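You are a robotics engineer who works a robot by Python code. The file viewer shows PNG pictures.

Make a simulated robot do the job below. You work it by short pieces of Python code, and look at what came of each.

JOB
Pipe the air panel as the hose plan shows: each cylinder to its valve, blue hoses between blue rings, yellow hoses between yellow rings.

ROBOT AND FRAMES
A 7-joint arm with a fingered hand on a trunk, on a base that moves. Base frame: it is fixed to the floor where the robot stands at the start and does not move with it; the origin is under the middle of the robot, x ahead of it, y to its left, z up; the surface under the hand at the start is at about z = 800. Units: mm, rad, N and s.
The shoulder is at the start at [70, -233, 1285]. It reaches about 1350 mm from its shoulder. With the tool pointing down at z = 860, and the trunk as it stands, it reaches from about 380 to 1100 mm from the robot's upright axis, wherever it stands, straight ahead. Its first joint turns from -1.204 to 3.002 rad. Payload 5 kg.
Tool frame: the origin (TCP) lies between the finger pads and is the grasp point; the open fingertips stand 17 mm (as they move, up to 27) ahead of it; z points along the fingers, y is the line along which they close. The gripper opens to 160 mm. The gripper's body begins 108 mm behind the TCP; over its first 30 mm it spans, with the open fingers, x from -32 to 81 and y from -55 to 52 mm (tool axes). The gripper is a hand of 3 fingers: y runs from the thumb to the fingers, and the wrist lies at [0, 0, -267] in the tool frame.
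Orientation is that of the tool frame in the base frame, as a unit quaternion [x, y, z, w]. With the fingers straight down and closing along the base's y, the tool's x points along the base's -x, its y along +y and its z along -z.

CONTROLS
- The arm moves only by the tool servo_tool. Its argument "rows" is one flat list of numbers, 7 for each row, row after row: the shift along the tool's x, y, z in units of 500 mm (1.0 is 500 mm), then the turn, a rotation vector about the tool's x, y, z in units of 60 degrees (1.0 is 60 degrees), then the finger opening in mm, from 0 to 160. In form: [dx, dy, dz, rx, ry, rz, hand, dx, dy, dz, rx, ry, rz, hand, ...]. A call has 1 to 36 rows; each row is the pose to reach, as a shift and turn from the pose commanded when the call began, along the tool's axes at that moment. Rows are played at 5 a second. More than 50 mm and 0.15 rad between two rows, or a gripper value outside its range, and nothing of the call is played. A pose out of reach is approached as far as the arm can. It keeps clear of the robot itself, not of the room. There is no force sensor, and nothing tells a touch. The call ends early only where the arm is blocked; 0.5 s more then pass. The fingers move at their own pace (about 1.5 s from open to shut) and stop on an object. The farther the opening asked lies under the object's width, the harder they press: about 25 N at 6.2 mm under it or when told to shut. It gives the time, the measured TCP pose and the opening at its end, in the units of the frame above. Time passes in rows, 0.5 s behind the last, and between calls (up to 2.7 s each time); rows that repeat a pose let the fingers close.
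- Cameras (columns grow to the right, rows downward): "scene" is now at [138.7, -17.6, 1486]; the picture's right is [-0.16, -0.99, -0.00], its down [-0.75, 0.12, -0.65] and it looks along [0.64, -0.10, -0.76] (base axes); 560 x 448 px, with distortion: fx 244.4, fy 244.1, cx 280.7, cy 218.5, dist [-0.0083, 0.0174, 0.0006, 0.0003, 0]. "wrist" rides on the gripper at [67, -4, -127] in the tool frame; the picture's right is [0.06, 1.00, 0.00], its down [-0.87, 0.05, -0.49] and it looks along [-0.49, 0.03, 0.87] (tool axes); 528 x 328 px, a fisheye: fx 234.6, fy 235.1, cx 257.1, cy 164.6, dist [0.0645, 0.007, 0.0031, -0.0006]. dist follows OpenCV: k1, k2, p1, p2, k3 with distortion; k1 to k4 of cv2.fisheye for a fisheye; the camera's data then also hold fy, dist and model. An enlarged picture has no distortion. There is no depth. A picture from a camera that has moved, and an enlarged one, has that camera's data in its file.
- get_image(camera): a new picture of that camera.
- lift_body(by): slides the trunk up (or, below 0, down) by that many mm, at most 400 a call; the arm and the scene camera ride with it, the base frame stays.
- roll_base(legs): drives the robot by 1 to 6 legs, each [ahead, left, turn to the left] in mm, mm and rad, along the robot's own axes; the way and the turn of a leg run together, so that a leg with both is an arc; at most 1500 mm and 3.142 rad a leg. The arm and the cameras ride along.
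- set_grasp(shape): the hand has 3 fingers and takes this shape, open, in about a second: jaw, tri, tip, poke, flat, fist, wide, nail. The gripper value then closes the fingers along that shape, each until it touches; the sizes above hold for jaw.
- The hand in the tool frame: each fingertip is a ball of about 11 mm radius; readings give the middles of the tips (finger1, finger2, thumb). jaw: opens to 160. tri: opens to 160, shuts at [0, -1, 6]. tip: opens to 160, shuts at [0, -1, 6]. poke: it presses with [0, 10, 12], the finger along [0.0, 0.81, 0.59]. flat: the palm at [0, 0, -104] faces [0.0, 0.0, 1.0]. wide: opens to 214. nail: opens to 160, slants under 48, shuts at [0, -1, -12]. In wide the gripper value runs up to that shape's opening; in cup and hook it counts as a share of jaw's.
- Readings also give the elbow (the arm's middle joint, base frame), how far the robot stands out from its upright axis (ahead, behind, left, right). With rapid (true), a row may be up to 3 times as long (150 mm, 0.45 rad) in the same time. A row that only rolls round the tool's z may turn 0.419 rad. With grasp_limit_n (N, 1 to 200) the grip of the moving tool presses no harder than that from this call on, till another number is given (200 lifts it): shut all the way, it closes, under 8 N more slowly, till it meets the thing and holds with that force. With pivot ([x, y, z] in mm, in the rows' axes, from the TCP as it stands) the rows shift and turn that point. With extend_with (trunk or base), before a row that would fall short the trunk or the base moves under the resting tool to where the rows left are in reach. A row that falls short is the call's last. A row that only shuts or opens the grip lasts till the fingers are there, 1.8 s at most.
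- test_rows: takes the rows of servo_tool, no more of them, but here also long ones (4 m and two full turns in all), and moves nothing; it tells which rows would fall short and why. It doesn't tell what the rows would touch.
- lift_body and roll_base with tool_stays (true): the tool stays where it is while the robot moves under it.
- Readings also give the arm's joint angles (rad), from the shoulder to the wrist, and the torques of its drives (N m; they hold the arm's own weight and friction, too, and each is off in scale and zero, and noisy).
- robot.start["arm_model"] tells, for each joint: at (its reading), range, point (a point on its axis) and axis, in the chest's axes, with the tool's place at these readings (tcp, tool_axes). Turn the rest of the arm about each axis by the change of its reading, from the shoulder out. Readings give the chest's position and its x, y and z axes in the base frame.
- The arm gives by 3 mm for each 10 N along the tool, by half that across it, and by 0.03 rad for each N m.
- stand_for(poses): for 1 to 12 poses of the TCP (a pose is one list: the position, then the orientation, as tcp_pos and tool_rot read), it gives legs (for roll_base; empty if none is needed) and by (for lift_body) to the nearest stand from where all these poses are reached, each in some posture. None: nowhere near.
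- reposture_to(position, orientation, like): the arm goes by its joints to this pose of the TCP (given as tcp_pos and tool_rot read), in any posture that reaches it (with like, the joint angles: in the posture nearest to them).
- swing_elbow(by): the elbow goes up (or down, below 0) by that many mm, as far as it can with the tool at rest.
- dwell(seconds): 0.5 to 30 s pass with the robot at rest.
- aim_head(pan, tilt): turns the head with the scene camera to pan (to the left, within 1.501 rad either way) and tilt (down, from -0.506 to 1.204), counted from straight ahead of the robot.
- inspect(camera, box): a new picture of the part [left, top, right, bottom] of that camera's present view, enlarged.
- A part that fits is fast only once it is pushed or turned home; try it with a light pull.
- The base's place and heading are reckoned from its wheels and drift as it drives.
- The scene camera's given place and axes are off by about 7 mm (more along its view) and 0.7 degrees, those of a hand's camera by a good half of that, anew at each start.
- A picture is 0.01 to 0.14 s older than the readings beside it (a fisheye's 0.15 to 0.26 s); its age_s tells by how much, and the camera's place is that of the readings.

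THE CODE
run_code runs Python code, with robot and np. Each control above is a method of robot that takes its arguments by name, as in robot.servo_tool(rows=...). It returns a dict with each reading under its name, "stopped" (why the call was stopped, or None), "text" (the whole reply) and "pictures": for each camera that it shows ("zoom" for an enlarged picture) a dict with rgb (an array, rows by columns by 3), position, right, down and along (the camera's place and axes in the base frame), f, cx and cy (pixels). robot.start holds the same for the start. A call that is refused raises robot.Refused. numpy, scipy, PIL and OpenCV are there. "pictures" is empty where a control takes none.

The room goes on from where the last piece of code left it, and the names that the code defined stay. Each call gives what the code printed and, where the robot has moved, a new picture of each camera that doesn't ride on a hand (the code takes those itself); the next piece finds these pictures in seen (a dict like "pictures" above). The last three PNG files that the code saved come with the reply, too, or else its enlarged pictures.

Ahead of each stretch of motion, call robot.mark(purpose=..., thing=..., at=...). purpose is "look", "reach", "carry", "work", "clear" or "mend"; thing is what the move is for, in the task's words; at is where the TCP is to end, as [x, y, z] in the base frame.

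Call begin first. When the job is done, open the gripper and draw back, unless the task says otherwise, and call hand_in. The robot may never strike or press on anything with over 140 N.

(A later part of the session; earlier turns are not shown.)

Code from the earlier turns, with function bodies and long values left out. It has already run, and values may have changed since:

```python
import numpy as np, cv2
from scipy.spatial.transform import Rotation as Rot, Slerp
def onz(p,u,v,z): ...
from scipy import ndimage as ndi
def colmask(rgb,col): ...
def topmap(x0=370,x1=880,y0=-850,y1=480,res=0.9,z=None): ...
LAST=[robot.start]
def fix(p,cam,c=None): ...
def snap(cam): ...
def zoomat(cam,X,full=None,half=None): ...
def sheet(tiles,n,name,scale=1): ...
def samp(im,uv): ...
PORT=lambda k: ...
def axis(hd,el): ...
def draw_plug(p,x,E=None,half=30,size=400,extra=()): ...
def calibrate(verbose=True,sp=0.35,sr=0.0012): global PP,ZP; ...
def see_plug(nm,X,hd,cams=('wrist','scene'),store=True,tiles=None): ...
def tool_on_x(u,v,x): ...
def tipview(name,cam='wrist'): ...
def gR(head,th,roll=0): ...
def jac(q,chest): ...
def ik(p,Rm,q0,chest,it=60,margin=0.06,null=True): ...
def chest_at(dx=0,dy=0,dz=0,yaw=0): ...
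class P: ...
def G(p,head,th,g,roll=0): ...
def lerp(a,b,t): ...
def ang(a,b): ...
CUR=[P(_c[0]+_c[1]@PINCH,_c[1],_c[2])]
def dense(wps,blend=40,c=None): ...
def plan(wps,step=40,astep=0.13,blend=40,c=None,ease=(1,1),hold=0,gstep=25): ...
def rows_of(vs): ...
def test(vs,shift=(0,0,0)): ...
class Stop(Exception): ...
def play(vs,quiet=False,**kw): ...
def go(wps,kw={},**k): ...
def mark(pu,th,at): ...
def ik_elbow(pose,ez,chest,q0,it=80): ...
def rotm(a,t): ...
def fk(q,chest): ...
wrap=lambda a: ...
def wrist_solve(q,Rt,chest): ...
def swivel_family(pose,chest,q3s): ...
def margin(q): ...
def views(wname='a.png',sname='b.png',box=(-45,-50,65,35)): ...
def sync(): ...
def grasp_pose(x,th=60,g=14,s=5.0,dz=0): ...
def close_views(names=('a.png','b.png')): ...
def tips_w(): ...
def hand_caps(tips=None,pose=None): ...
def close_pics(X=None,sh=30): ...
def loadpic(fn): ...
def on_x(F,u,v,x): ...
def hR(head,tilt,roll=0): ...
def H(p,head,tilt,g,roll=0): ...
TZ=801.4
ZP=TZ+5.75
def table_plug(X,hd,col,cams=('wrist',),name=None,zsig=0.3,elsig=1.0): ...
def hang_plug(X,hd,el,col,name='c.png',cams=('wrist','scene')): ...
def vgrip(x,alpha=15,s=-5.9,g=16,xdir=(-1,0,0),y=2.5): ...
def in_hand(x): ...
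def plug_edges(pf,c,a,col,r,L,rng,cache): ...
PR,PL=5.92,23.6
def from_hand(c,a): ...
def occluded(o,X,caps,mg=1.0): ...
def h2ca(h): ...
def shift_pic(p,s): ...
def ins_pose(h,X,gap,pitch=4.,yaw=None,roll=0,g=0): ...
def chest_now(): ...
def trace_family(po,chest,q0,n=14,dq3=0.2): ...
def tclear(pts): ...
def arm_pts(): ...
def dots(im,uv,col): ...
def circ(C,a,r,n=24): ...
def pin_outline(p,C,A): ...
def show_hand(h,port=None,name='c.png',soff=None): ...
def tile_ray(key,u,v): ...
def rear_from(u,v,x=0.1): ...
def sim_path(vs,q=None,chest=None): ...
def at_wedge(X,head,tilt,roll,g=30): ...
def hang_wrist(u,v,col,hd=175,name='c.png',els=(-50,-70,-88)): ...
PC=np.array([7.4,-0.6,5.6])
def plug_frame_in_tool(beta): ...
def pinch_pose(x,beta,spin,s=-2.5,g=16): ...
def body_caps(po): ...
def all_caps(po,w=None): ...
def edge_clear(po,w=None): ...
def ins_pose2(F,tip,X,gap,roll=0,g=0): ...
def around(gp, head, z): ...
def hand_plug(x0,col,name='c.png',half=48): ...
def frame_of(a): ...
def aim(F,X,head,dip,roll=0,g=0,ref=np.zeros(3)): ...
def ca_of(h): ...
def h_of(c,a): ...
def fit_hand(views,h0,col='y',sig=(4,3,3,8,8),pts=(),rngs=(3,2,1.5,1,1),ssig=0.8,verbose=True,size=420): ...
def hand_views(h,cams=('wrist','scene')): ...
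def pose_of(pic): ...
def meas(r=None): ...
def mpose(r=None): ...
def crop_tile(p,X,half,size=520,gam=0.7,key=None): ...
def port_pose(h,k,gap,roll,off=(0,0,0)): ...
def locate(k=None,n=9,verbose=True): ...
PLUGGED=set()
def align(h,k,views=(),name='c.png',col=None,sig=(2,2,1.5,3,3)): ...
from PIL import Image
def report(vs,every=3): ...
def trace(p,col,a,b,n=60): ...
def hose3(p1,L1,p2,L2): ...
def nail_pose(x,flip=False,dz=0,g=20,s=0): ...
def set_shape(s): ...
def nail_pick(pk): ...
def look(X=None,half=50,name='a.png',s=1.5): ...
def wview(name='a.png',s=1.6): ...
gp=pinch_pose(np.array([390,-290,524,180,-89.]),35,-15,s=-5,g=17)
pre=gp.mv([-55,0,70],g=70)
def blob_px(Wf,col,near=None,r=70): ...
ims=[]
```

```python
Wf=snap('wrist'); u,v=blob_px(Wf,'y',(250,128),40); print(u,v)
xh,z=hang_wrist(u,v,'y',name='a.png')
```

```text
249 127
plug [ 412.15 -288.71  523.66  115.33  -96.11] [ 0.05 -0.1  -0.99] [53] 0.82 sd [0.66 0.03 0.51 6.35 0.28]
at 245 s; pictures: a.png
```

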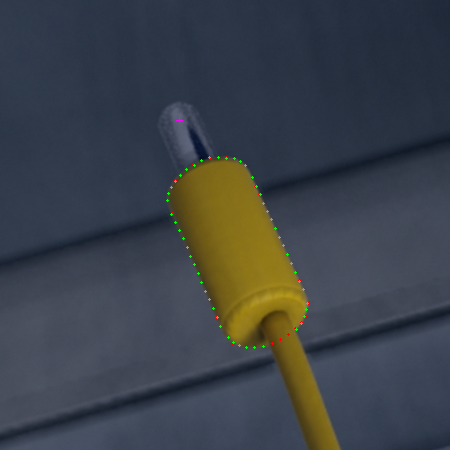

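```python
xh2,_=hang_plug(xh[:3],xh[3],xh[4],'y',name='b.png')
x=xh2 if np.linalg.norm(xh2[:3]-xh[:3])<12 else xh
gp=pinch_pose(x,35,-15,s=-5,g=20); print(edge_clear(gp))
mark('reach','hanging plug of the yellow FORM hose',gp)
go([gp.mv(-gp.R[:,2]*28,g=30),gp],blend=15,step=24,gstep=16,hold=2)
xp,c,a,z=hand_plug(x,'y','a.png')
```

```text
tri [ 413.78 -288.39  522.74] [0.2 0.2] plug [ 414.08 -288.61  522.22   81.75  -96.03] [53, 53] 0.93 sd [0.08 0.02 0.08 3.32 0.18]
79.49119198898984
t 247.7 n 9 pinch [ 416.4  -289.39  536.58] err [-0.91  0.23  0.77] [ 0.06  0.15 -0.03] w 21.8 q [ 0.41  0.82 -1.9   1.59  0.54 -0.7   0.09] elb [ 222. -622. 1155.] 
beta 33.2 skew -0.1 centre from pinch (ahead,left,up) [ 6.17 -1.45 -0.4 ] n [54] rms 0.94 sd [0.38 0.02 0.26 8.67 0.17]
at 248 s; pictures: scene, b.png, a.png
```

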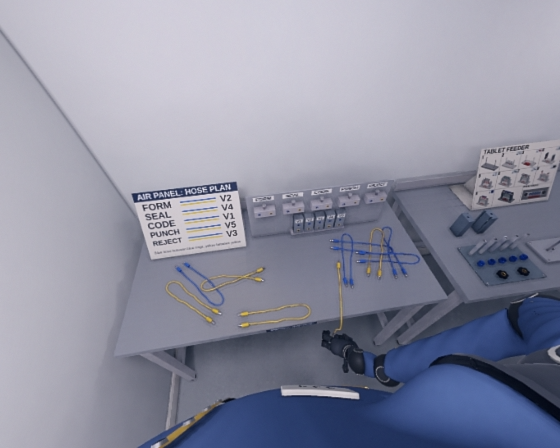

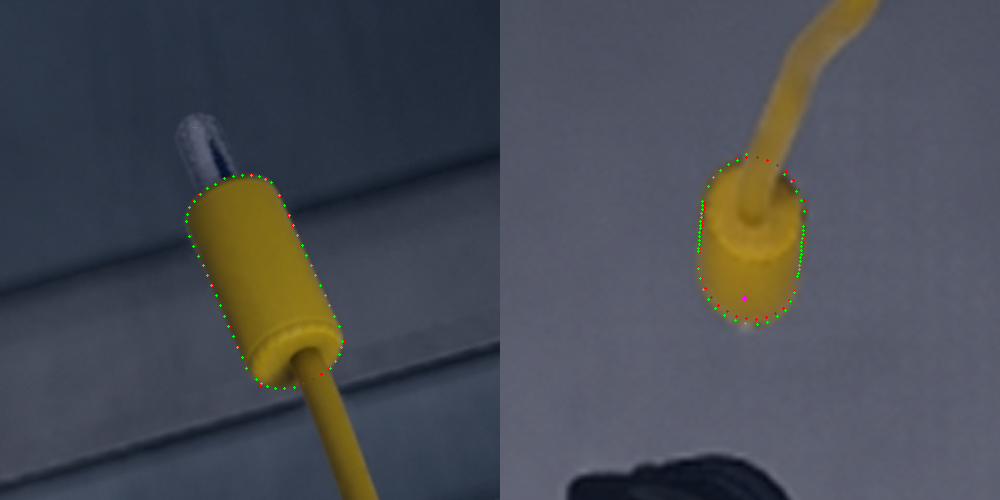

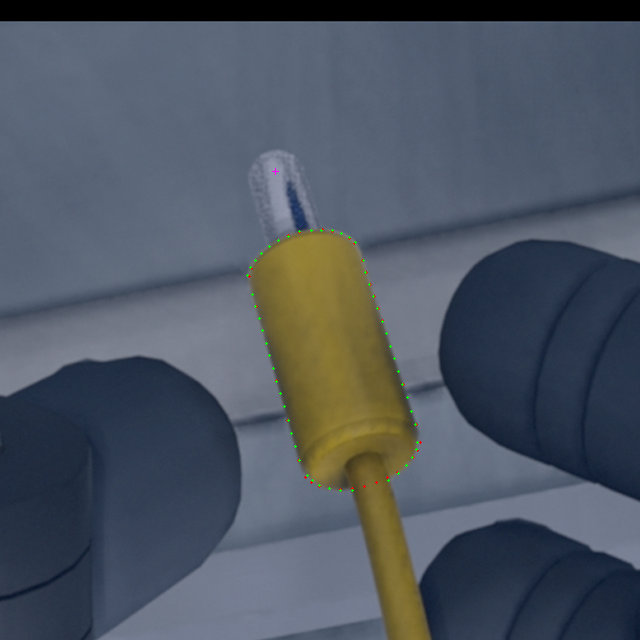

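```python
def close_on(xp,spin=-15,lim=18):
    want=pinch_pose(xp,35,spin,s=-5,g=17); p,Rm=meas()
    # keep the orientation, shift by what the picture says
    a=axis(*xp[3:5]); d=(xp[:3]-5*a)-(p+Rm@PC); c=CUR[0]; g=P(c.p+d*0.9,c.R,17)
    play([g.mv([0,0,0],g=16),g.mv([0,0,0],g=12),g.mv([0,0,0],g=8),g.mv([0,0,0],g=0)],grasp_limit_n=lim)
    return g
g=close_on(xp)
h,t=fit_hand(hand_views(np.array([4.5,-2.5,-1.5,33,8]),('wrist',)),np.array([4.5,-2.5,-1.5,33,8]),'y'); sheet(t,1,'a.png',1.3); print(LAST[0]['fingertips'])
F1=frame_of(ca_of(h)[1]); c=CUR[0]
W=[c.mv([-40,0,60]),P([365,-285,760],c.R,0),aim(F1,[385,-275,870],150,55,-15),aim(F1,[480,-250,895],100,25,-15),aim(F1,[620,-240,890],50,10,-17),port_pose(h,'V2y',45,-17,(0,0,6)),port_pose(h,'V2y',10,-17)]
vs=plan(W,blend=50,astep=0.14,hold=2); report(vs,4); print('edge',min(edge_clear(v,5) for v in vs))
```

```text
t 249.6 n 4 pinch [ 415.79 -289.07  534.13] err [-1.54 -0.69 -0.5 ] [0.06 0.08 0.02] w 7.8 q [ 0.41  0.82 -1.9   1.59  0.54 -0.7   0.09] elb [ 224. -622. 1155.] 
h [ 3.24 -1.48 -1.98 34.21 12.22  0.   -0.  ] sd [1.01 0.37 1.84 3.35 0.72] n [29] rms 0.29 tip [ 18.02 -11.22  30.4 ]
[[15.0, 13.4, 5.8], [-15.0, 2.8, 2.2], [0.7, -10.3, 2.0]]
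0 [ 409. -288.  548.] [ 0.41  0.84 -1.9   1.62  0.55 -0.71  0.07] m 0.67 clr 101 elb [ 219. -629. 1161.]
4 [ 370. -286.  690.] [ 0.44  1.01 -1.94  1.99  0.71 -0.85 -0.14] m 0.52 clr 170 elb [ 198. -691. 1230.]
8 [ 373. -281.  803.] [ 0.63  1.19 -1.82  2.26 -0.02 -0.94  0.64] m 0.26 clr 234 elb [ 203. -743. 1332.]
12 [ 387. -275.  865.] [ 0.82  1.25 -1.7   2.28 -0.64 -0.56  1.55] m 0.23 clr 271 elb [ 219. -758. 1387.]
16 [ 436. -262.  883.] [ 0.82  1.28 -1.64  2.2  -0.55 -0.29  1.99] m 0.31 clr 265 elb [ 210. -764. 1399.]
20 [ 494. -249.  894.] [ 0.76  1.29 -1.6   2.15 -0.32 -0.21  2.4 ] m 0.37 clr 249 elb [ 200. -764. 1393.]
24 [ 580. -243.  891.] [ 0.63  1.21 -1.56  2.11  0.09 -0.44  2.63] m 0.37 clr 217 elb [ 206. -747. 1344.]
28 [ 655. -241.  877.] [ 0.5   1.   -1.52  2.04  0.59 -0.8   2.63] m 0.37 clr 177 elb [ 233. -686. 1240.]
32 [ 724. -243.  853.] [ 0.44  0.64 -1.42  1.78  1.3  -1.04  2.26] m 0.16 clr 89 elb [ 274. -540. 1108.]
36 [ 759. -243.  846.] [ 0.5   0.61 -1.44  1.69  1.26 -1.08  2.35] m 0.20 clr 80 elb [ 302. -525. 1113.]
36 [ 759. -243.  846.] [ 0.5   0.61 -1.44  1.69  1.26 -1.08  2.35] m 0.20 clr 80 elb [ 302. -525. 1113.]
every row is in reach
edge 11.236613249071127
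at 250 s; pictures: scene, a.png
```

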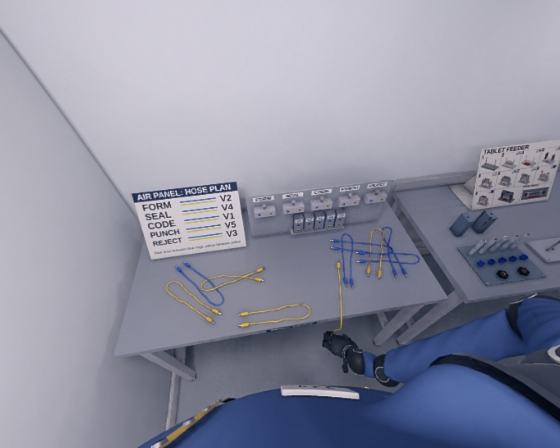

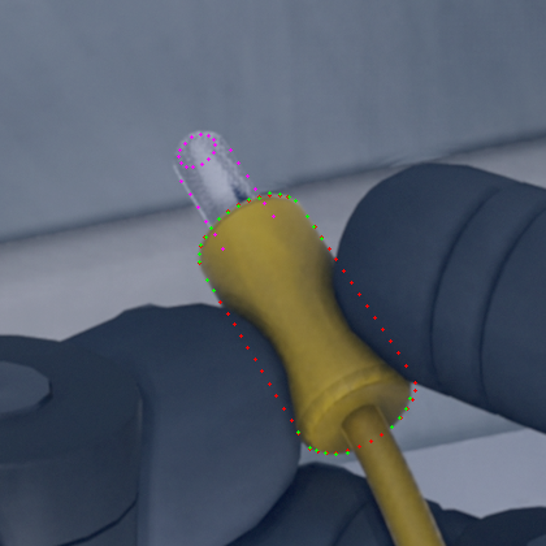

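```python
h,t=fit_hand(hand_views(h,('wrist',)),h,'y')
F1=frame_of(ca_of(h)[1]); c=CUR[0]
W=[c.mv([-40,0,60]),P([360,-285,760],c.R,0),aim(F1,[378,-275,872],150,55,-15),aim(F1,[480,-250,895],100,25,-15),aim(F1,[620,-240,890],50,10,-17),port_pose(h,'V2y',45,-17,(0,0,6)),port_pose(h,'V2y',10,-17)]
vs=plan(W,blend=50,astep=0.14,hold=2)
mark('carry','yellow FORM hose to V2',W[-1])
play(vs); print(tclear(arm_pts()))
h,e,A=align(h,'V2y',name='a.png'); look([620,-270,820],60,'b.png')
```

```text
h [ 3.31 -1.44 -2.04 34.25 12.17  0.   -0.  ] sd [1.04 0.37 1.94 3.58 0.86] n [28] rms 0.34 tip [ 18.02 -11.25  30.49]
t 257.2 n 36 pinch [ 759.41 -243.24  846.78] err [ 0.09 -0.13  0.51] [ 0.03  0.03 -0.31] w 5.7 q [ 0.43  0.59 -1.36  1.71  1.27 -1.04  2.28] elb [ 283. -517. 1097.] 
t 257.5 n 1 pinch [ 759.7  -243.24  846.67] err [ 0.37 -0.13  0.4 ] [ 0.01  0.04 -0.27] w 5.7 q [ 0.43  0.59 -1.36  1.71  1.27 -1.04  2.28] elb [ 283. -517. 1097.] 
79.53449308411052
h [ 3.29 -1.98 -2.44 32.99 12.86 -0.   -0.  ] sd [0.66 0.27 1.12 2.12 0.89] n [27] rms 0.30 tip [ 17.32 -10.58  30.95]
rings ['V2y', 'V2b', 'V1y', 'V3y', 'V1b', 'V3b', 'V4y', 'V4b'] hand shift [ 0.16 -0.25 -1.39] turn [ 0.07 -0.   -0.1 ] rms 0.54
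tip - hole [-9.81 -1.2  -1.95] axis [ 1.   -0.   -0.02]
at 259 s; pictures: scene, a.png, b.png
```

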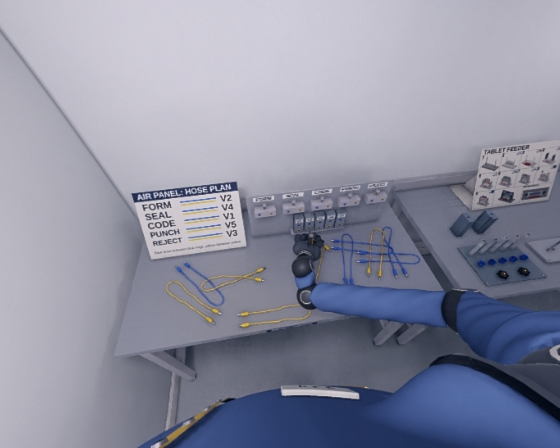

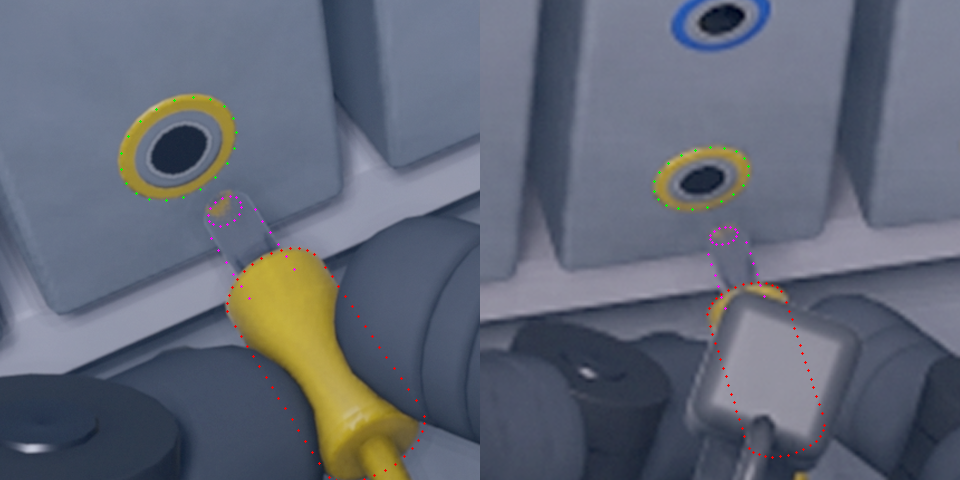

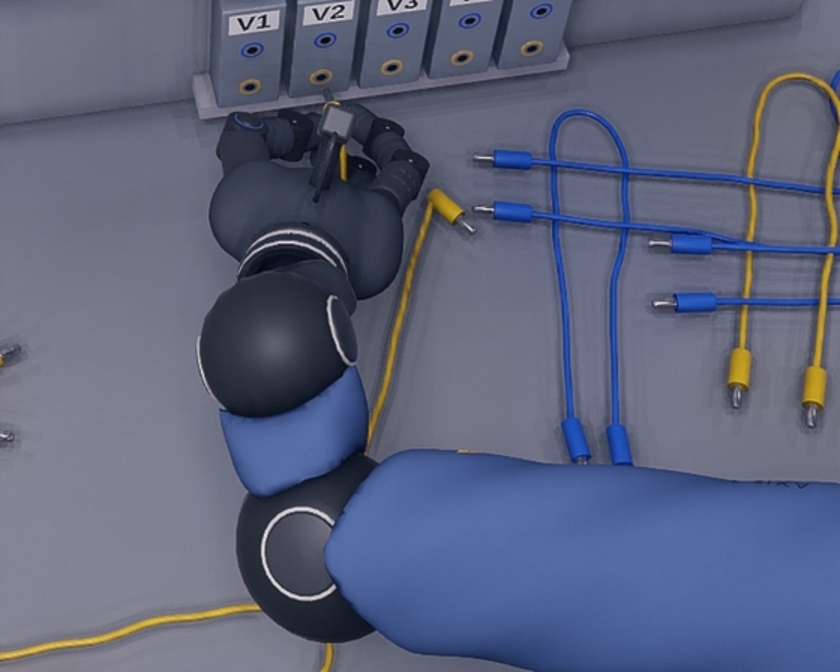

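```python
def nudge(d,n=3,hold=2,**kw):
    c=CUR[0]; d=np.array(d,float)
    return play([c.mv(d*min(1,(i+1)/n)) for i in range(n+hold)],quiet=True,**kw)
mark('carry','yellow FORM hose to V2',CUR[0].mv([24,0,0]))
nudge([-2-e[0],-e[1],-e[2]])
h,e,A=align(h,'V2y',name='a.png')
```

```text
h [ 3.39 -1.98 -2.33 33.06 12.85  0.    0.  ] sd [0.64 0.27 1.07 1.98 0.88] n [27] rms 0.29 tip [ 17.48 -10.67  30.96]
rings ['V2y', 'V2b', 'V1y', 'V3y', 'V1b', 'V3b', 'V4y', 'V4b'] hand shift [-0.21 -0.77 -0.14] turn [ 0.02 -0.01 -0.09] rms 0.53
tip - hole [-2.37 -0.82  0.06] axis [ 1.   -0.   -0.02]
at 261 s; pictures: scene, a.png
```

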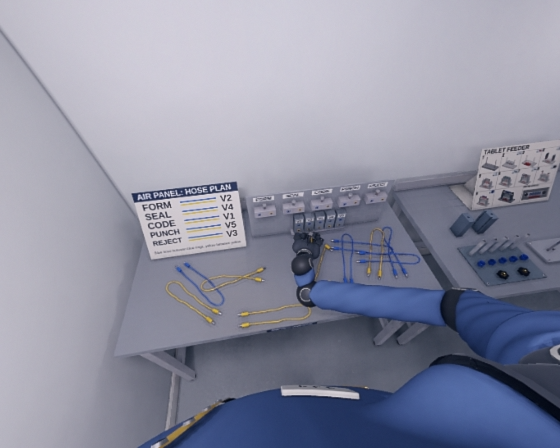

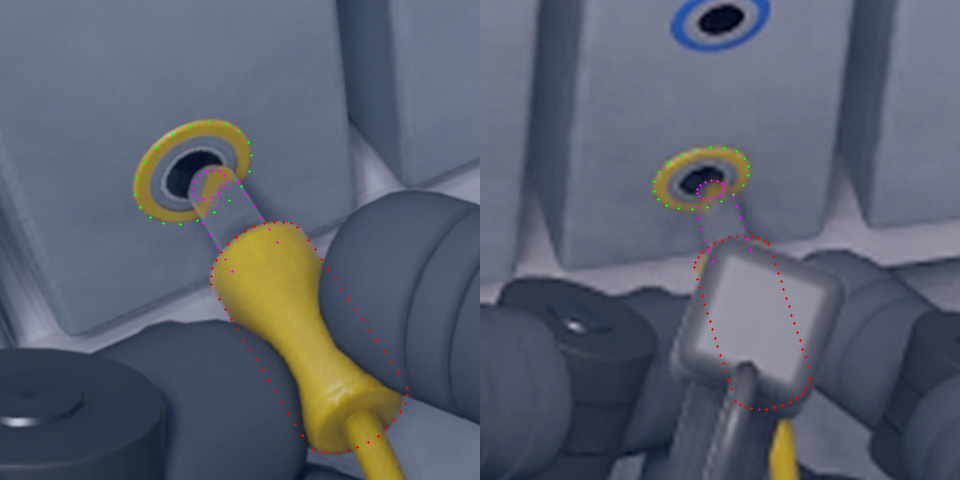

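```python
mark('work','yellow plug into V2',CUR[0].mv([16,0,0]))
c=CUR[0].mv([0,-e[1]*1.15,-e[2]-0.1]); p0=meas()[0]
play([c.mv([d,0,0]) for d in(0.3,0.8,2,4,6.5,8.4,8.4)])
print('moved',meas()[0]-p0,LAST[0]['joint torques'])
h2,e2,A=align(h,'V2y',name='a.png')
```

```text
t 262.4 n 7 pinch [ 774.92 -241.79  847.77] err [-0.61 -0.82 -0.29] [ 0.02  0.12 -0.32] w 5.7 q [ 0.45  0.58 -1.35  1.68  1.23 -1.05  2.31] elb [ 291. -514. 1098.] 
moved [7.63 0.65 0.5 ] [26.23, 4.8, 15.56, 10.48, 0.54, 2.13, -0.23]
h [ 3.02 -2.18 -2.58 32.5  13.36 -0.   -0.  ] sd [0.66 0.26 1.08 2.02 0.89] n [24] rms 0.25 tip [ 16.86 -10.35  30.87]
rings ['V2b', 'V1y', 'V3y', 'V1b', 'V3b', 'V4y', 'V4b'] hand shift [-0.55 -0.43 -0.7 ] turn [ 0.02 -0.02 -0.08] rms 0.65
tip - hole [ 4.46  0.13 -0.58] axis [ 1.    0.   -0.04]
at 262 s; pictures: scene, a.png
```

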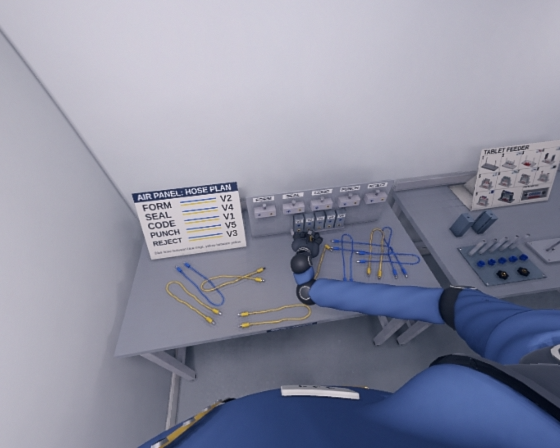

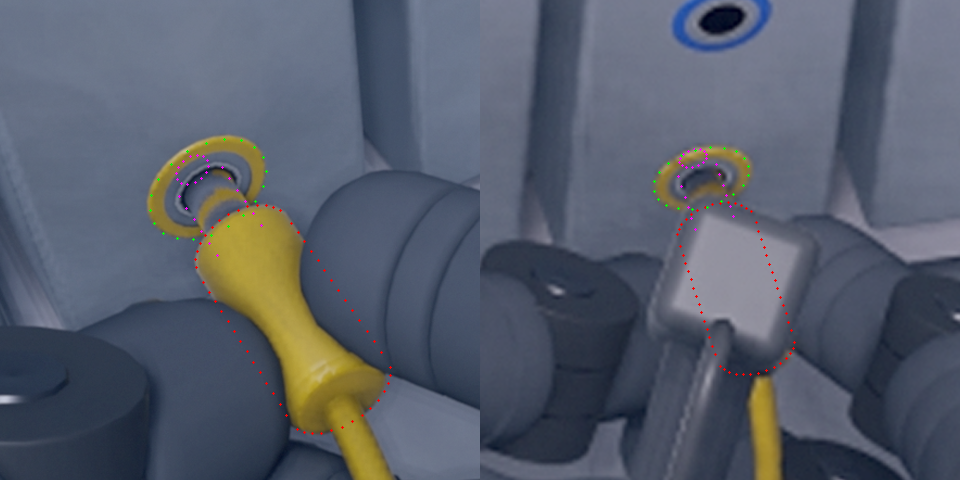

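```python
c=CUR[0]; p0=meas()[0]; e0=p0-c.p
for ds in[(2,4,6),(8,10,12),(14,16,18)]:
    play([c.mv([d,0,0]) for d in ds],grasp_limit_n=60,quiet=True)
    p=meas()[0]; print(ds[-1],'moved',p-p0,'lag',ds[-1]-(p-p0)[0],LAST[0]['gripper_width'],LAST[0]['fingertips'],LAST[0]['joint torques'])
    zz=zoomat('wrist',PORT('V2y')-[8,0,0],half=34); globals().setdefault('TL',[]).append(zz['rgb'])
sheet(TL[-3:],3,'a.png',0.85)
```

```text
6 moved [ 5.01  0.92 -0.65] lag 0.9885682926841355 3.7 [[15.0, 13.4, 5.8], [-15.0, 2.8, 2.2], [-0.2, -8.0, 1.6]] [27.39, 4.92, 16.48, 9.05, 0.52, 2.25, -0.15]
12 moved [6.85 0.94 0.  ] lag 5.146756842430477 3.4 [[15.1, 14.5, 6.2], [-15.0, 2.8, 2.2], [0.7, -7.0, 0.5]] [31.74, 4.18, 18.66, 6.55, 0.42, 3.03, -0.2]
18 moved [12.23  2.92  1.27] lag 5.768748694885744 3.6 [[15.1, 14.5, 6.2], [-15.0, 2.8, 2.2], [0.1, -6.2, 1.2]] [34.55, 5.29, 20.3, 6.83, 0.25, 3.31, -0.28]
at 265 s; pictures: scene, a.png
```

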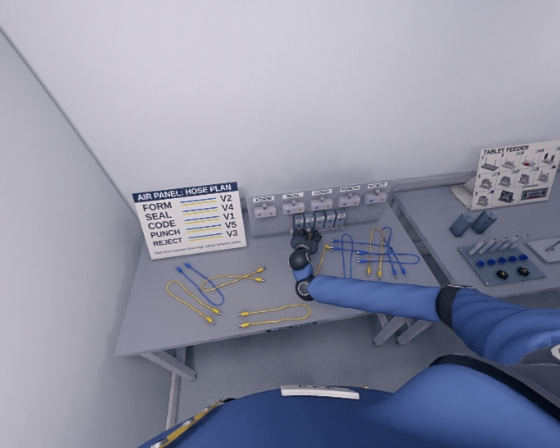

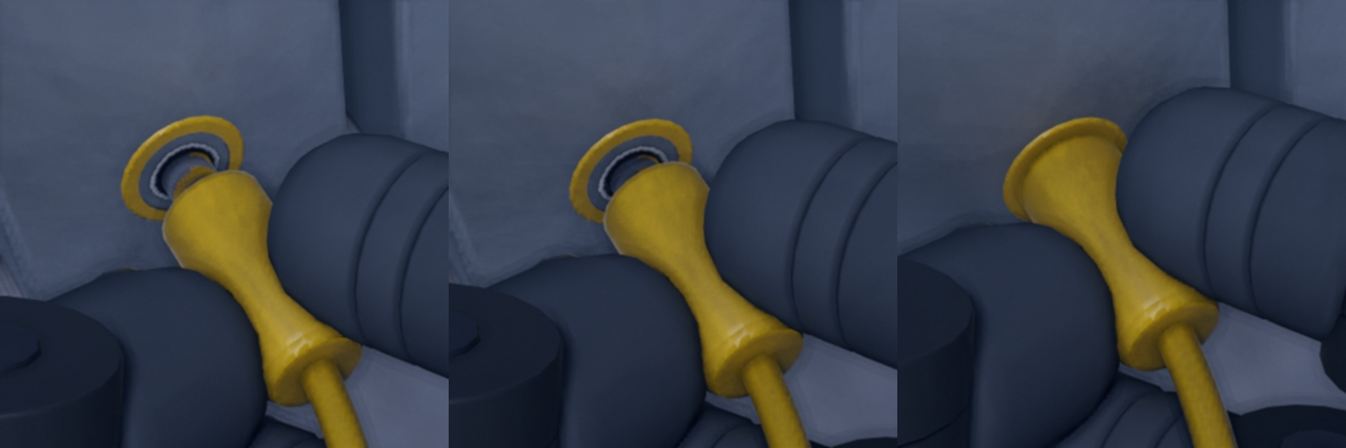

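```python
p1=meas()[0]
nudge([-9,0,0],n=2,hold=1); print('came back',meas()[0]-p1,LAST[0]['joint torques'])
zz=zoomat('wrist',PORT('V2y')-[8,0,0],half=34); Image.fromarray(zz['rgb']).save('a.png')
def seg_dist(Q,a,b):
    d=b-a; t=np.clip((Q-a)@d/(d@d+1e-9),0,1); return np.linalg.norm(Q-a-t[:,None]*d,axis=1)
def hose_model(k,bend=0,n=110):
    s=np.arange(0,n,3.); return PORT(k)+np.c_[-PL-s,bend*s**2/300,-s**2/550]
def clear_pts(po,Q,w=None,r=2):
    return min((seg_dist(Q,a,b)-rr-r).min() for a,b,rr in all_caps(po,w))
def face_clear(po,w=None): return min(805.6-max(a[0],b[0])-r for a,b,r in all_caps(po,w))
c=CUR[0]; res=[]
for g in(44,60):
  for dy in(0,-10,-20,-30):
    for dx in(-8,-20):
        path=[c.mv(np.array([dx,dy,55])*t,g=g) for t in np.linspace(0,1,12)]
        cl=[min(clear_pts(v,hose_model('V2y',b)) for v in path) for b in(-1,0,1)]
        print(g,dy,dx,np.round(cl,1),round(min(face_clear(v) for v in path),1))
```

```text
came back [-1.32 -1.72 -0.59] [20.95, 6.72, 13.29, 7.82, 0.98, 0.77, -0.2]
44 0 -8 [-9.1  3.8  4.6] -10.3
44 0 -20 [-9.1  3.8  5. ] -10.3
44 -10 -8 [-9.1  6.7  8.2] -10.3
44 -10 -20 [-9.1  6.7  8.4] -10.3
44 -20 -8 [-9.1  6.7 10.8] -10.3
44 -20 -20 [-9.1  6.7 11. ] -10.3
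44 -30 -8 [-9.1  6.7 12.5] -10.3
44 -30 -20 [-9.1  6.7 12.6] -10.3
60 0 -8 [-7.7  9.6 12. ] -13.9
60 0 -20 [-7.7  9.6 12.5] -13.9
60 -10 -8 [-7.7  9.6 15.5] -13.9
60 -10 -20 [-7.7  9.6 15.8] -13.9
60 -20 -8 [-7.7  9.6 18. ] -13.9
60 -20 -20 [-7.7  9.6 18.1] -13.9
60 -30 -8 [-7.7  9.6 19.5] -13.9
60 -30 -20 [-7.7  9.6 19.6] -13.9
at 266 s; pictures: scene, a.png
```

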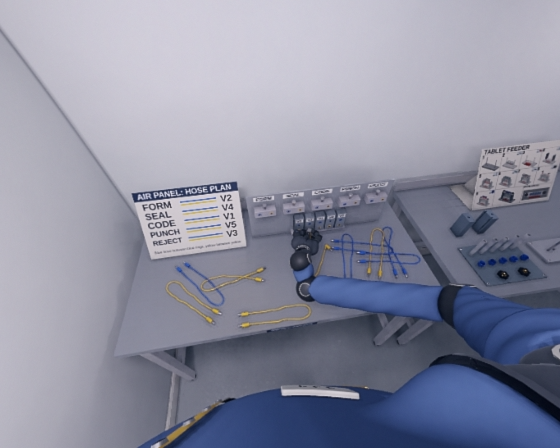

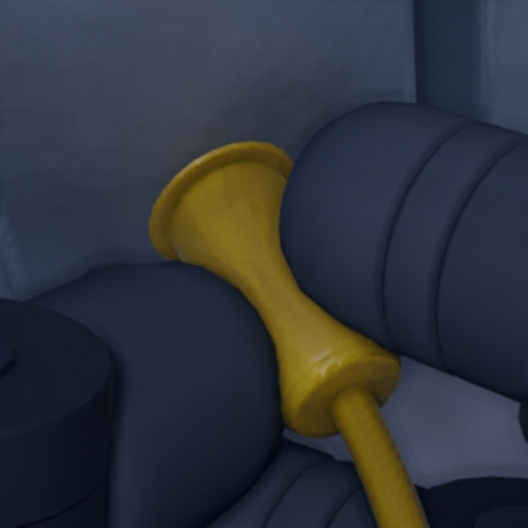

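```python
PLUGGED.add('V2y')
def release_rows(c,dy=-20,up=75,g=50):
    return [c.mv([0,0,0],g=10),c.mv([-5,0,0],g=14),c.mv([-13,dy*0.1,3],g=26),c.mv([-21,dy*0.4,18],g=g-6),c.mv([-29,dy*0.85,42],g=g),c.mv([-40,dy,up-10],g=g),c.mv([-46,dy,up],g=g)]
vs=release_rows(CUR[0])
for v in vs: print(np.round([clear_pts(v,hose_model('V2y',b)) for b in(-1,-.5,0,1)],1),round(face_clear(v),1))
wview('b.png')
mark('clear','yellow plug in V2',vs[-1])
play(vs)
wview('c.png'); Image.fromarray(topmap(x0=330,z=801.5)).save('a.png')
```

```text
[-10.3  -6.7   0.4   2.3] -2.5
[-8.7 -6.3  1.6  2.5] 1.6
[-4.  -1.   6.7  7.6] 6.8
[ 7.3  9.7 11.8 15.1] 10.7
[24.8 27.7 30.1 33.8] 17.4
[43.7 46.3 48.8 52.6] 28.4
[52.6 55.1 57.5 61.5] 34.4
t 267.9 n 7 pinch [ 738.53 -262.38  922.3 ] err [ 0.   -1.42 -0.76] [ 0.17  0.12 -0.26] w 50.6 q [ 0.34  0.61 -1.18  1.9   1.39 -1.04  1.98] elb [ 242. -526. 1088.]
at 268 s; pictures: scene, b.png, c.png, a.png
```

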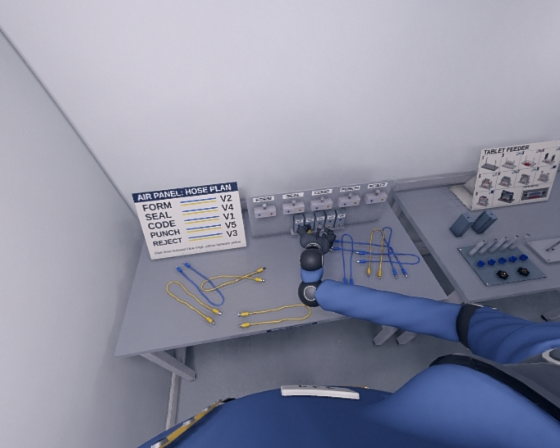

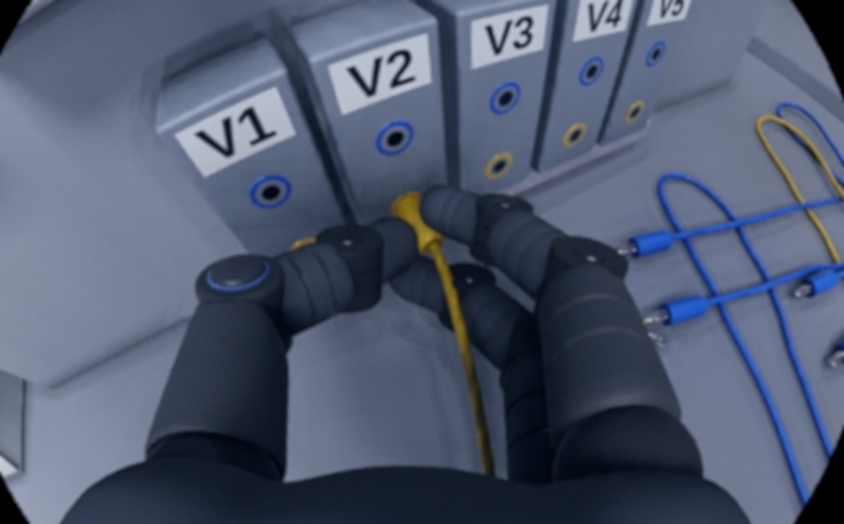

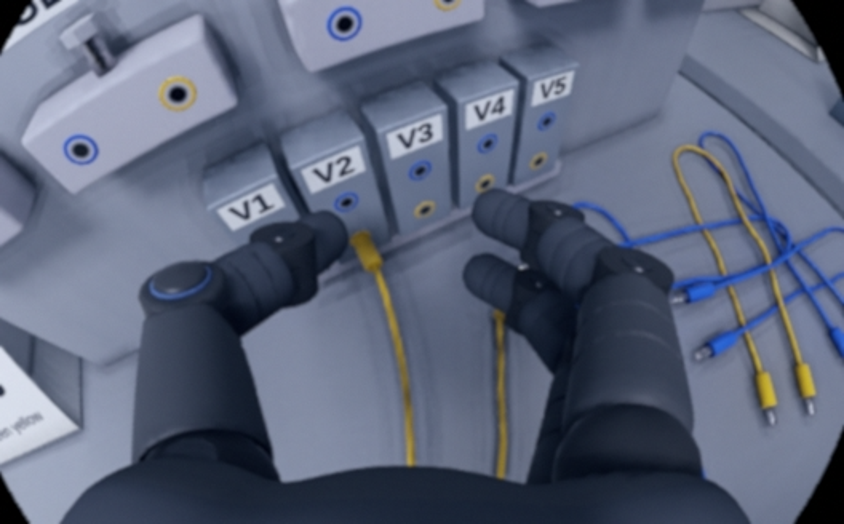

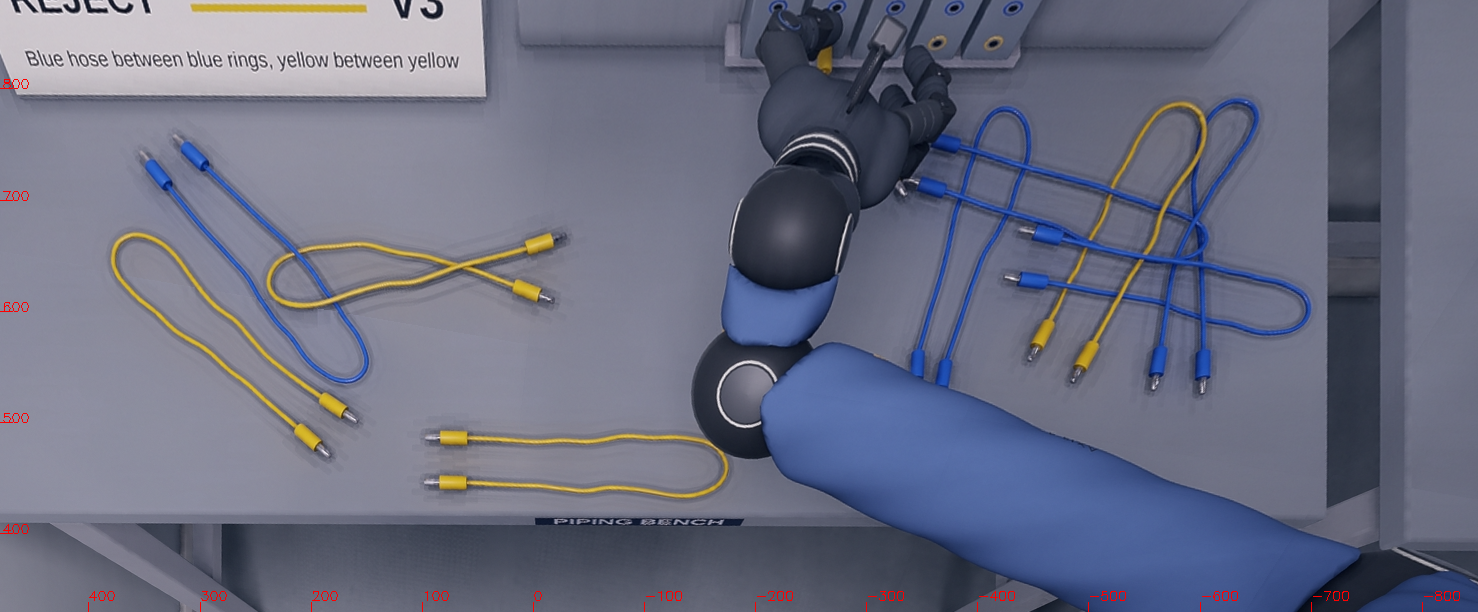

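```python
c=CUR[0]
for hd,via in[(45,None),(20,None),(0,None),(225,110),(190,100)]:
    hov=H([690,-305,890],hd,0,20)
    W=[hov] if via is None else [H([690,-285,925],via,12,20),hov]
    vs=plan(W,astep=0.145); sp=sim_path(vs); print(hd,len(vs),sp[-1][0],test(vs)[:200])
z=zoomat('scene',[715,-325,808],half=20); Image.fromarray(z['rgb']).save('a.png')
```

```text
45 14 [ 0.79  0.76 -1.    1.67 -1.6  -0.54  3.11] every row is in reach
20 12 [ 0.52 -0.44  0.95  1.69 -1.44 -2.24  1.79] every row is in reach
0 11 [ 0.2  -0.11  0.3   1.79 -0.42 -1.99  1.68] every row is in reach
225 34 [ 1.55  0.74 -2.2   1.75 -0.94 -0.12  0.19] would fall short: row 24, 25, 26, 27, 28, 29, 30, 31, 32, 33, 34 (row 24: the arm would meet the robot's body; short by 1.0 mm and 2.286 rad; another posture of the arm reaches the last pose; with ext
190 30 [ 1.45  0.78 -2.04  1.74 -1.04 -0.17  0.76] would fall short: row 24, 25, 26, 27, 28, 29, 30 (row 24: the arm would meet the robot's body; short by 1.0 mm and 2.251 rad; another posture of the arm reaches the last pose; with extend_with the rob
at 268 s; pictures: scene, a.png
```

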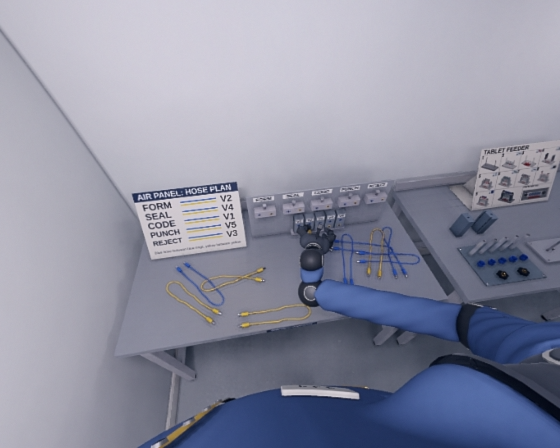

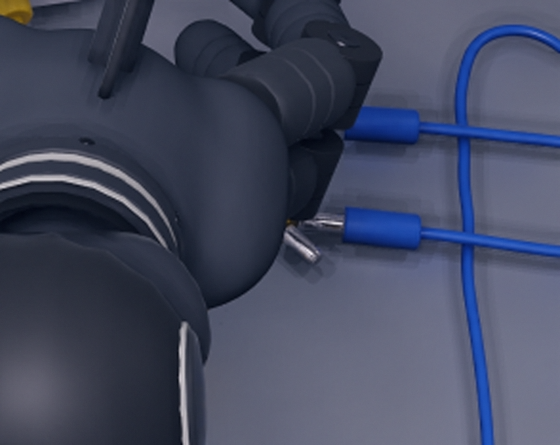

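```python
hov=H([712,-316,TZ+62],206,0,30)
for W in ([H([690,-290,915],96,0,30),hov],[H([680,-280,915],80,0,30),hov],[H([660,-270,930],90,10,30),hov],[H([680,-280,915],70,25,30),H([690,-300,900],130,0,30),hov],[H([680,-280,915],110,0,30),hov],[hov]):
    vs=plan(W,astep=0.145); sp=sim_path(vs); print(len(vs),sp[-1][0],test(vs)[:160])
```

```text
32 [ 1.24  0.81 -1.75  1.63 -1.16 -0.25  0.34] would fall short: row 24, 25, 26, 27, 28, 29, 30, 31, 32 (row 24: the arm would meet the robot's body; short by 2.0 mm and 2.129 rad; another posture of the arm
32 [ 1.07  0.81 -1.48  1.61 -1.3  -0.35  0.28] would fall short: row 24, 25, 26, 27, 28, 29, 30, 31, 32 (row 24: the arm would meet the robot's body; short by 2.0 mm and 2.129 rad; another posture of the arm
32 [ 1.35  0.78 -1.92  1.64 -1.07 -0.19  0.39] would fall short: row 24, 25, 26, 27, 28, 29, 30, 31, 32 (row 24: the arm would meet the robot's body; short by 3.0 mm and 2.234 rad; another posture of the arm
32 [ 1.46  0.74 -2.11  1.66 -0.96 -0.13  0.44] would fall short: row 24, 25, 26, 27, 28, 29, 30, 31, 32 (row 24: the arm would meet the robot's body; short by 2.0 mm and 2.129 rad; another posture of the arm
32 [ 1.36  0.78 -1.95  1.65 -1.06 -0.18  0.39] would fall short: row 24, 25, 26, 27, 28, 29, 30, 31, 32 (row 24: the arm would meet the robot's body; short by 2.0 mm and 2.147 rad; another posture of the arm
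18 [ 0.87 -0.54  1.14  1.56  1.58 -0.59  1.8 ] would fall short: row 7, 8, 9, 10, 11, 12, 13, 14, 15, 16, 17, 18 (row 7: the arm would meet the robot's body; short by 3.0 mm and 0.07 rad; another posture of
at 268 s; pictures: scene
```

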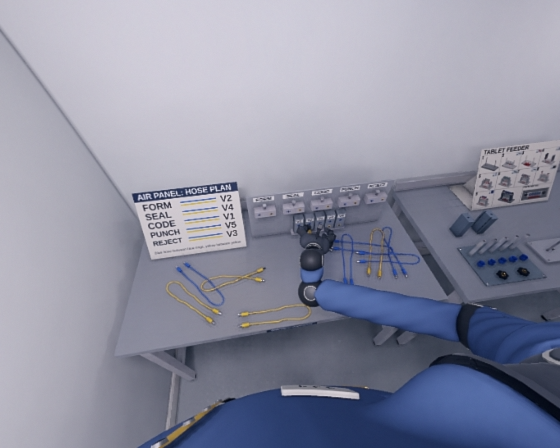

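```python
def rows_of(vs):
    p0,R0=CUR[0].tcp,CUR[0].R; out=[]; prev=np.zeros(3)
    for v in vs:
        r=Rot.from_matrix(R0.T@v.R).as_rotvec(); n=np.linalg.norm(r)
        if n>1e-6:
            r2=r*(1-2*np.pi/n)
            if np.linalg.norm(r2-prev)<np.linalg.norm(r-prev): r=r2
        prev=r; out+=[*(R0.T@(v.tcp-p0)/500),*(r/np.radians(60)),min(160,max(0,v.g))]
    return [float(x) for x in out]
for W in ([H([690,-290,915],96,0,30),hov],[H([680,-280,915],110,0,30),hov]):
    vs=plan(W,astep=0.145); sp=sim_path(vs); print(len(vs),sp[-1][0],test(vs)[:200])
```

```text
32 [ 1.24  0.81 -1.75  1.63 -1.16 -0.25  0.34] every row is in reach
32 [ 1.36  0.78 -1.95  1.65 -1.06 -0.18  0.39] every row is in reach
at 268 s; pictures: scene
```

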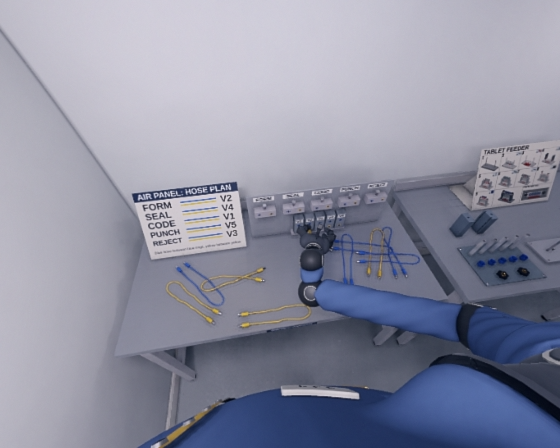

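```python
def chk(vs,w=None):
    t=test(vs); sp=sim_path(vs)
    print('n',len(vs),'face %.0f'%min(face_clear(v,w) for v in vs),'edge %.0f'%min(edge_clear(v,w) for v in vs),'wrist %.0f'%min(tclear(s[1]) for s in sp),'q',sp[-1][0],t[:220])
    return t.startswith('every')
print(face_clear(CUR[0],160))
mark('reach','free plug of the yellow FORM hose',[715,-320,801])
set_shape('nail')
vs=plan([H([680,-285,912],96,0,40),hov],astep=0.14,hold=1)
if chk(vs): play(vs,grasp_limit_n=18)
print(LAST[0]['fingertips'])
zw=fix(zoomat('wrist',[718,-335,806],half=62),'wrist'); Image.fromarray(zw['rgb']).resize((800,800),Image.BICUBIC).save('a.png'); wview('b.png')
```

```text
9.380772866383632
n 34 face 15 edge 44 wrist 151 q [ 1.26  0.8  -1.79  1.63 -1.15 -0.24  0.35] every row is in reach
t 275.8 n 34 pinch [ 711.14 -315.92  862.74] err [-0.86  0.08 -0.66] [ 0.24 -0.1   0.07] w 29.9 q [ 1.29  0.81 -1.82  1.67 -1.13 -0.24  0.37] elb [ 464. -615. 1410.] 
[[15.1, 25.9, -11.9], [-15.0, 25.4, -12.3], [-0.6, -27.2, -13.2]]
at 276 s; pictures: scene, a.png, b.png
```

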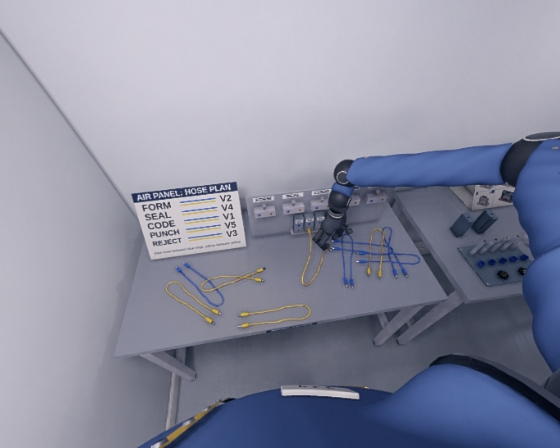

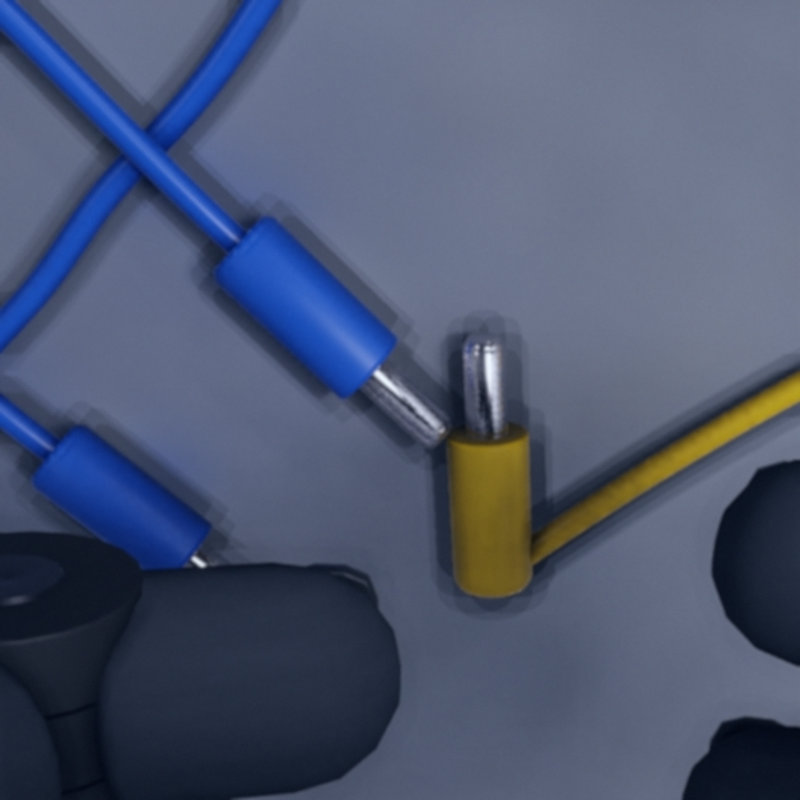

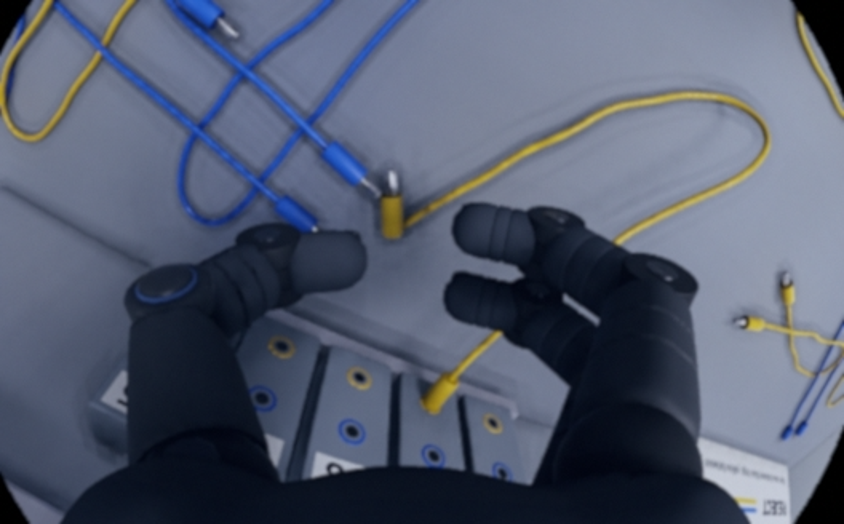

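```python
X0=onz(zw,490*528/800,512*528/800,ZP); print(X0)
xw=table_plug(X0,210,'y',name='a.png')
a=axis(xw[3],0); l=hR(xw[3],0)[:,1]
for nm,(u,v),z in[('B2b tip',(442,432),ZP),('B2b base',(370,372),ZP),('B2a front',(185,548),ZP),('B2a rear',(60,455),ZP),('hose',(600,515),803.5),('hose',(700,442),803.5),('hose',(790,382),803.5)]:
    Q=onz(zw,u*528/800,v*528/800,z)-xw[:3]; print(nm,round(Q@a,1),round(Q@l,1))
```

```text
[ 723.45 -320.04  807.51]
plug [ 722.94 -320.35  807.66  209.64    8.33] [45] 1.55
B2b tip 11.7 -6.6
B2b base 20.5 -16.3
B2a front -6.3 -45.9
B2a rear 8.4 -62.0
hose -2.8 16.4
hose 8.8 31.0
hose 17.8 43.5
at 276 s; pictures: a.png
```

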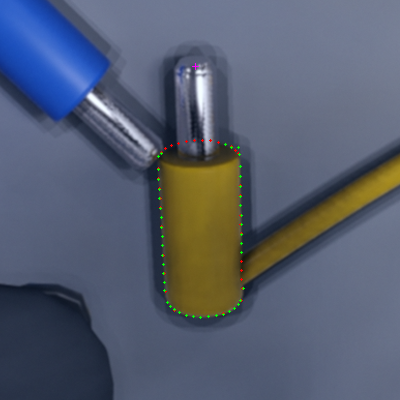

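```python
pk=nail_pose(xw,s=-0.8,g=19)
mark('reach','free plug of the yellow FORM hose',pk)
def nail_pick(pk):
    play(plan([pk.mv([0,0,22]),pk],step=18,blend=8,gstep=6),quiet=True)
    play([pk.mv([0,0,0],g=0)],grasp_limit_n=5)
    return [pk.mv([0,0,d],g=0) for d in(6,14,22,32)]
up=nail_pick(pk)
mark('carry','free plug of the yellow FORM hose',[362,-280,718])
play(up+[pk.mv([-12,0,46],g=0),pk.mv([-25,0,55],g=0)])
wview('a.png')
```

```text
t 278.8 n 1 pinch [ 722.03 -320.8   802.1 ] err [-1.1  -1.72  1.2 ] [-0.06 -0.04  0.02] w 3.8 q [ 1.23  0.76 -1.86  1.54 -1.04 -0.24  0.24] elb [ 477. -593. 1379.] 
t 280.6 n 6 pinch [ 697.87 -319.27  855.44] err [-0.26 -0.18 -0.46] [-0.05  0.02  0.05] w 2.6 q [ 1.28  0.82 -1.85  1.68 -1.11 -0.25  0.32] elb [ 462. -616. 1412.]
at 281 s; pictures: scene, a.png
```

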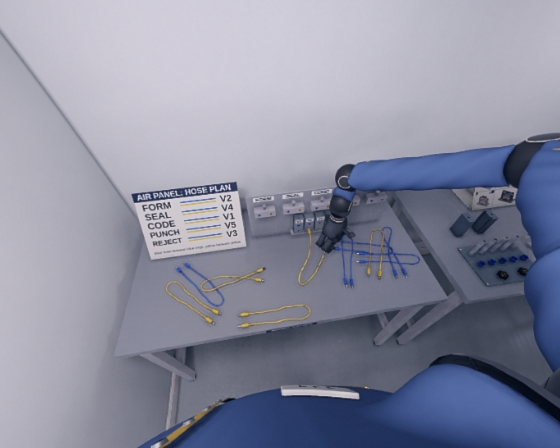

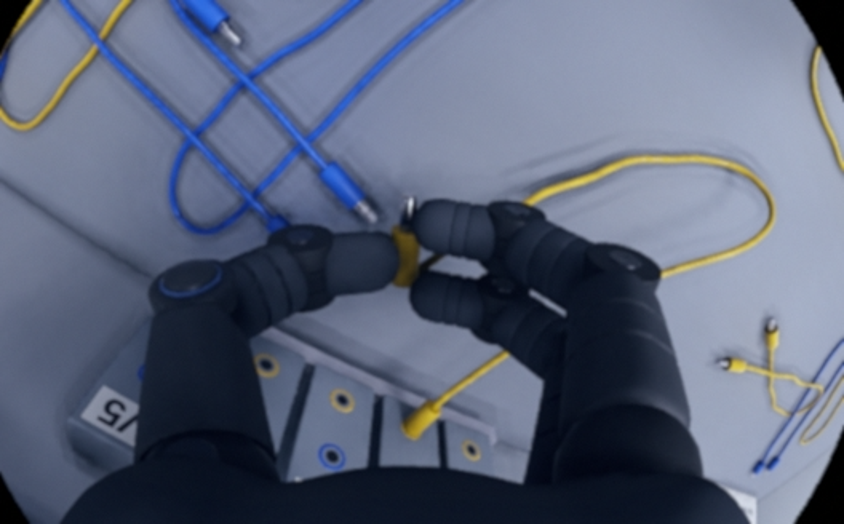

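```python
def drape_pose(y,z=718,x=362,hd=180): return H([x,y,z],hd,-35,0)
rel=drape_pose(-278)
vs=plan([H([560,-315,895],200,0,0),H([385,-285,860],185,-12,0),H([362,-278,790],180,-28,0),rel],blend=50,step=36,astep=0.14,hold=1)
mark('carry','free plug of the yellow FORM hose',rel)
if chk(vs): play(vs)
look([560,-270,800],60,'a.png',1.3)
```

```text
n 16 face 75 edge 21 wrist 196 q [ 0.54  0.93 -2.15  2.04  1.02 -0.96 -0.55] every row is in reach
t 284.8 n 16 pinch [ 360.61 -278.17  718.79] err [-1.39 -0.17  0.79] [ 0.1   0.08 -0.26] w 1.9 q [ 0.4   0.96 -1.96  2.05  0.99 -0.93 -0.62] elb [ 195. -675. 1205.]
at 285 s; pictures: scene, a.png
```

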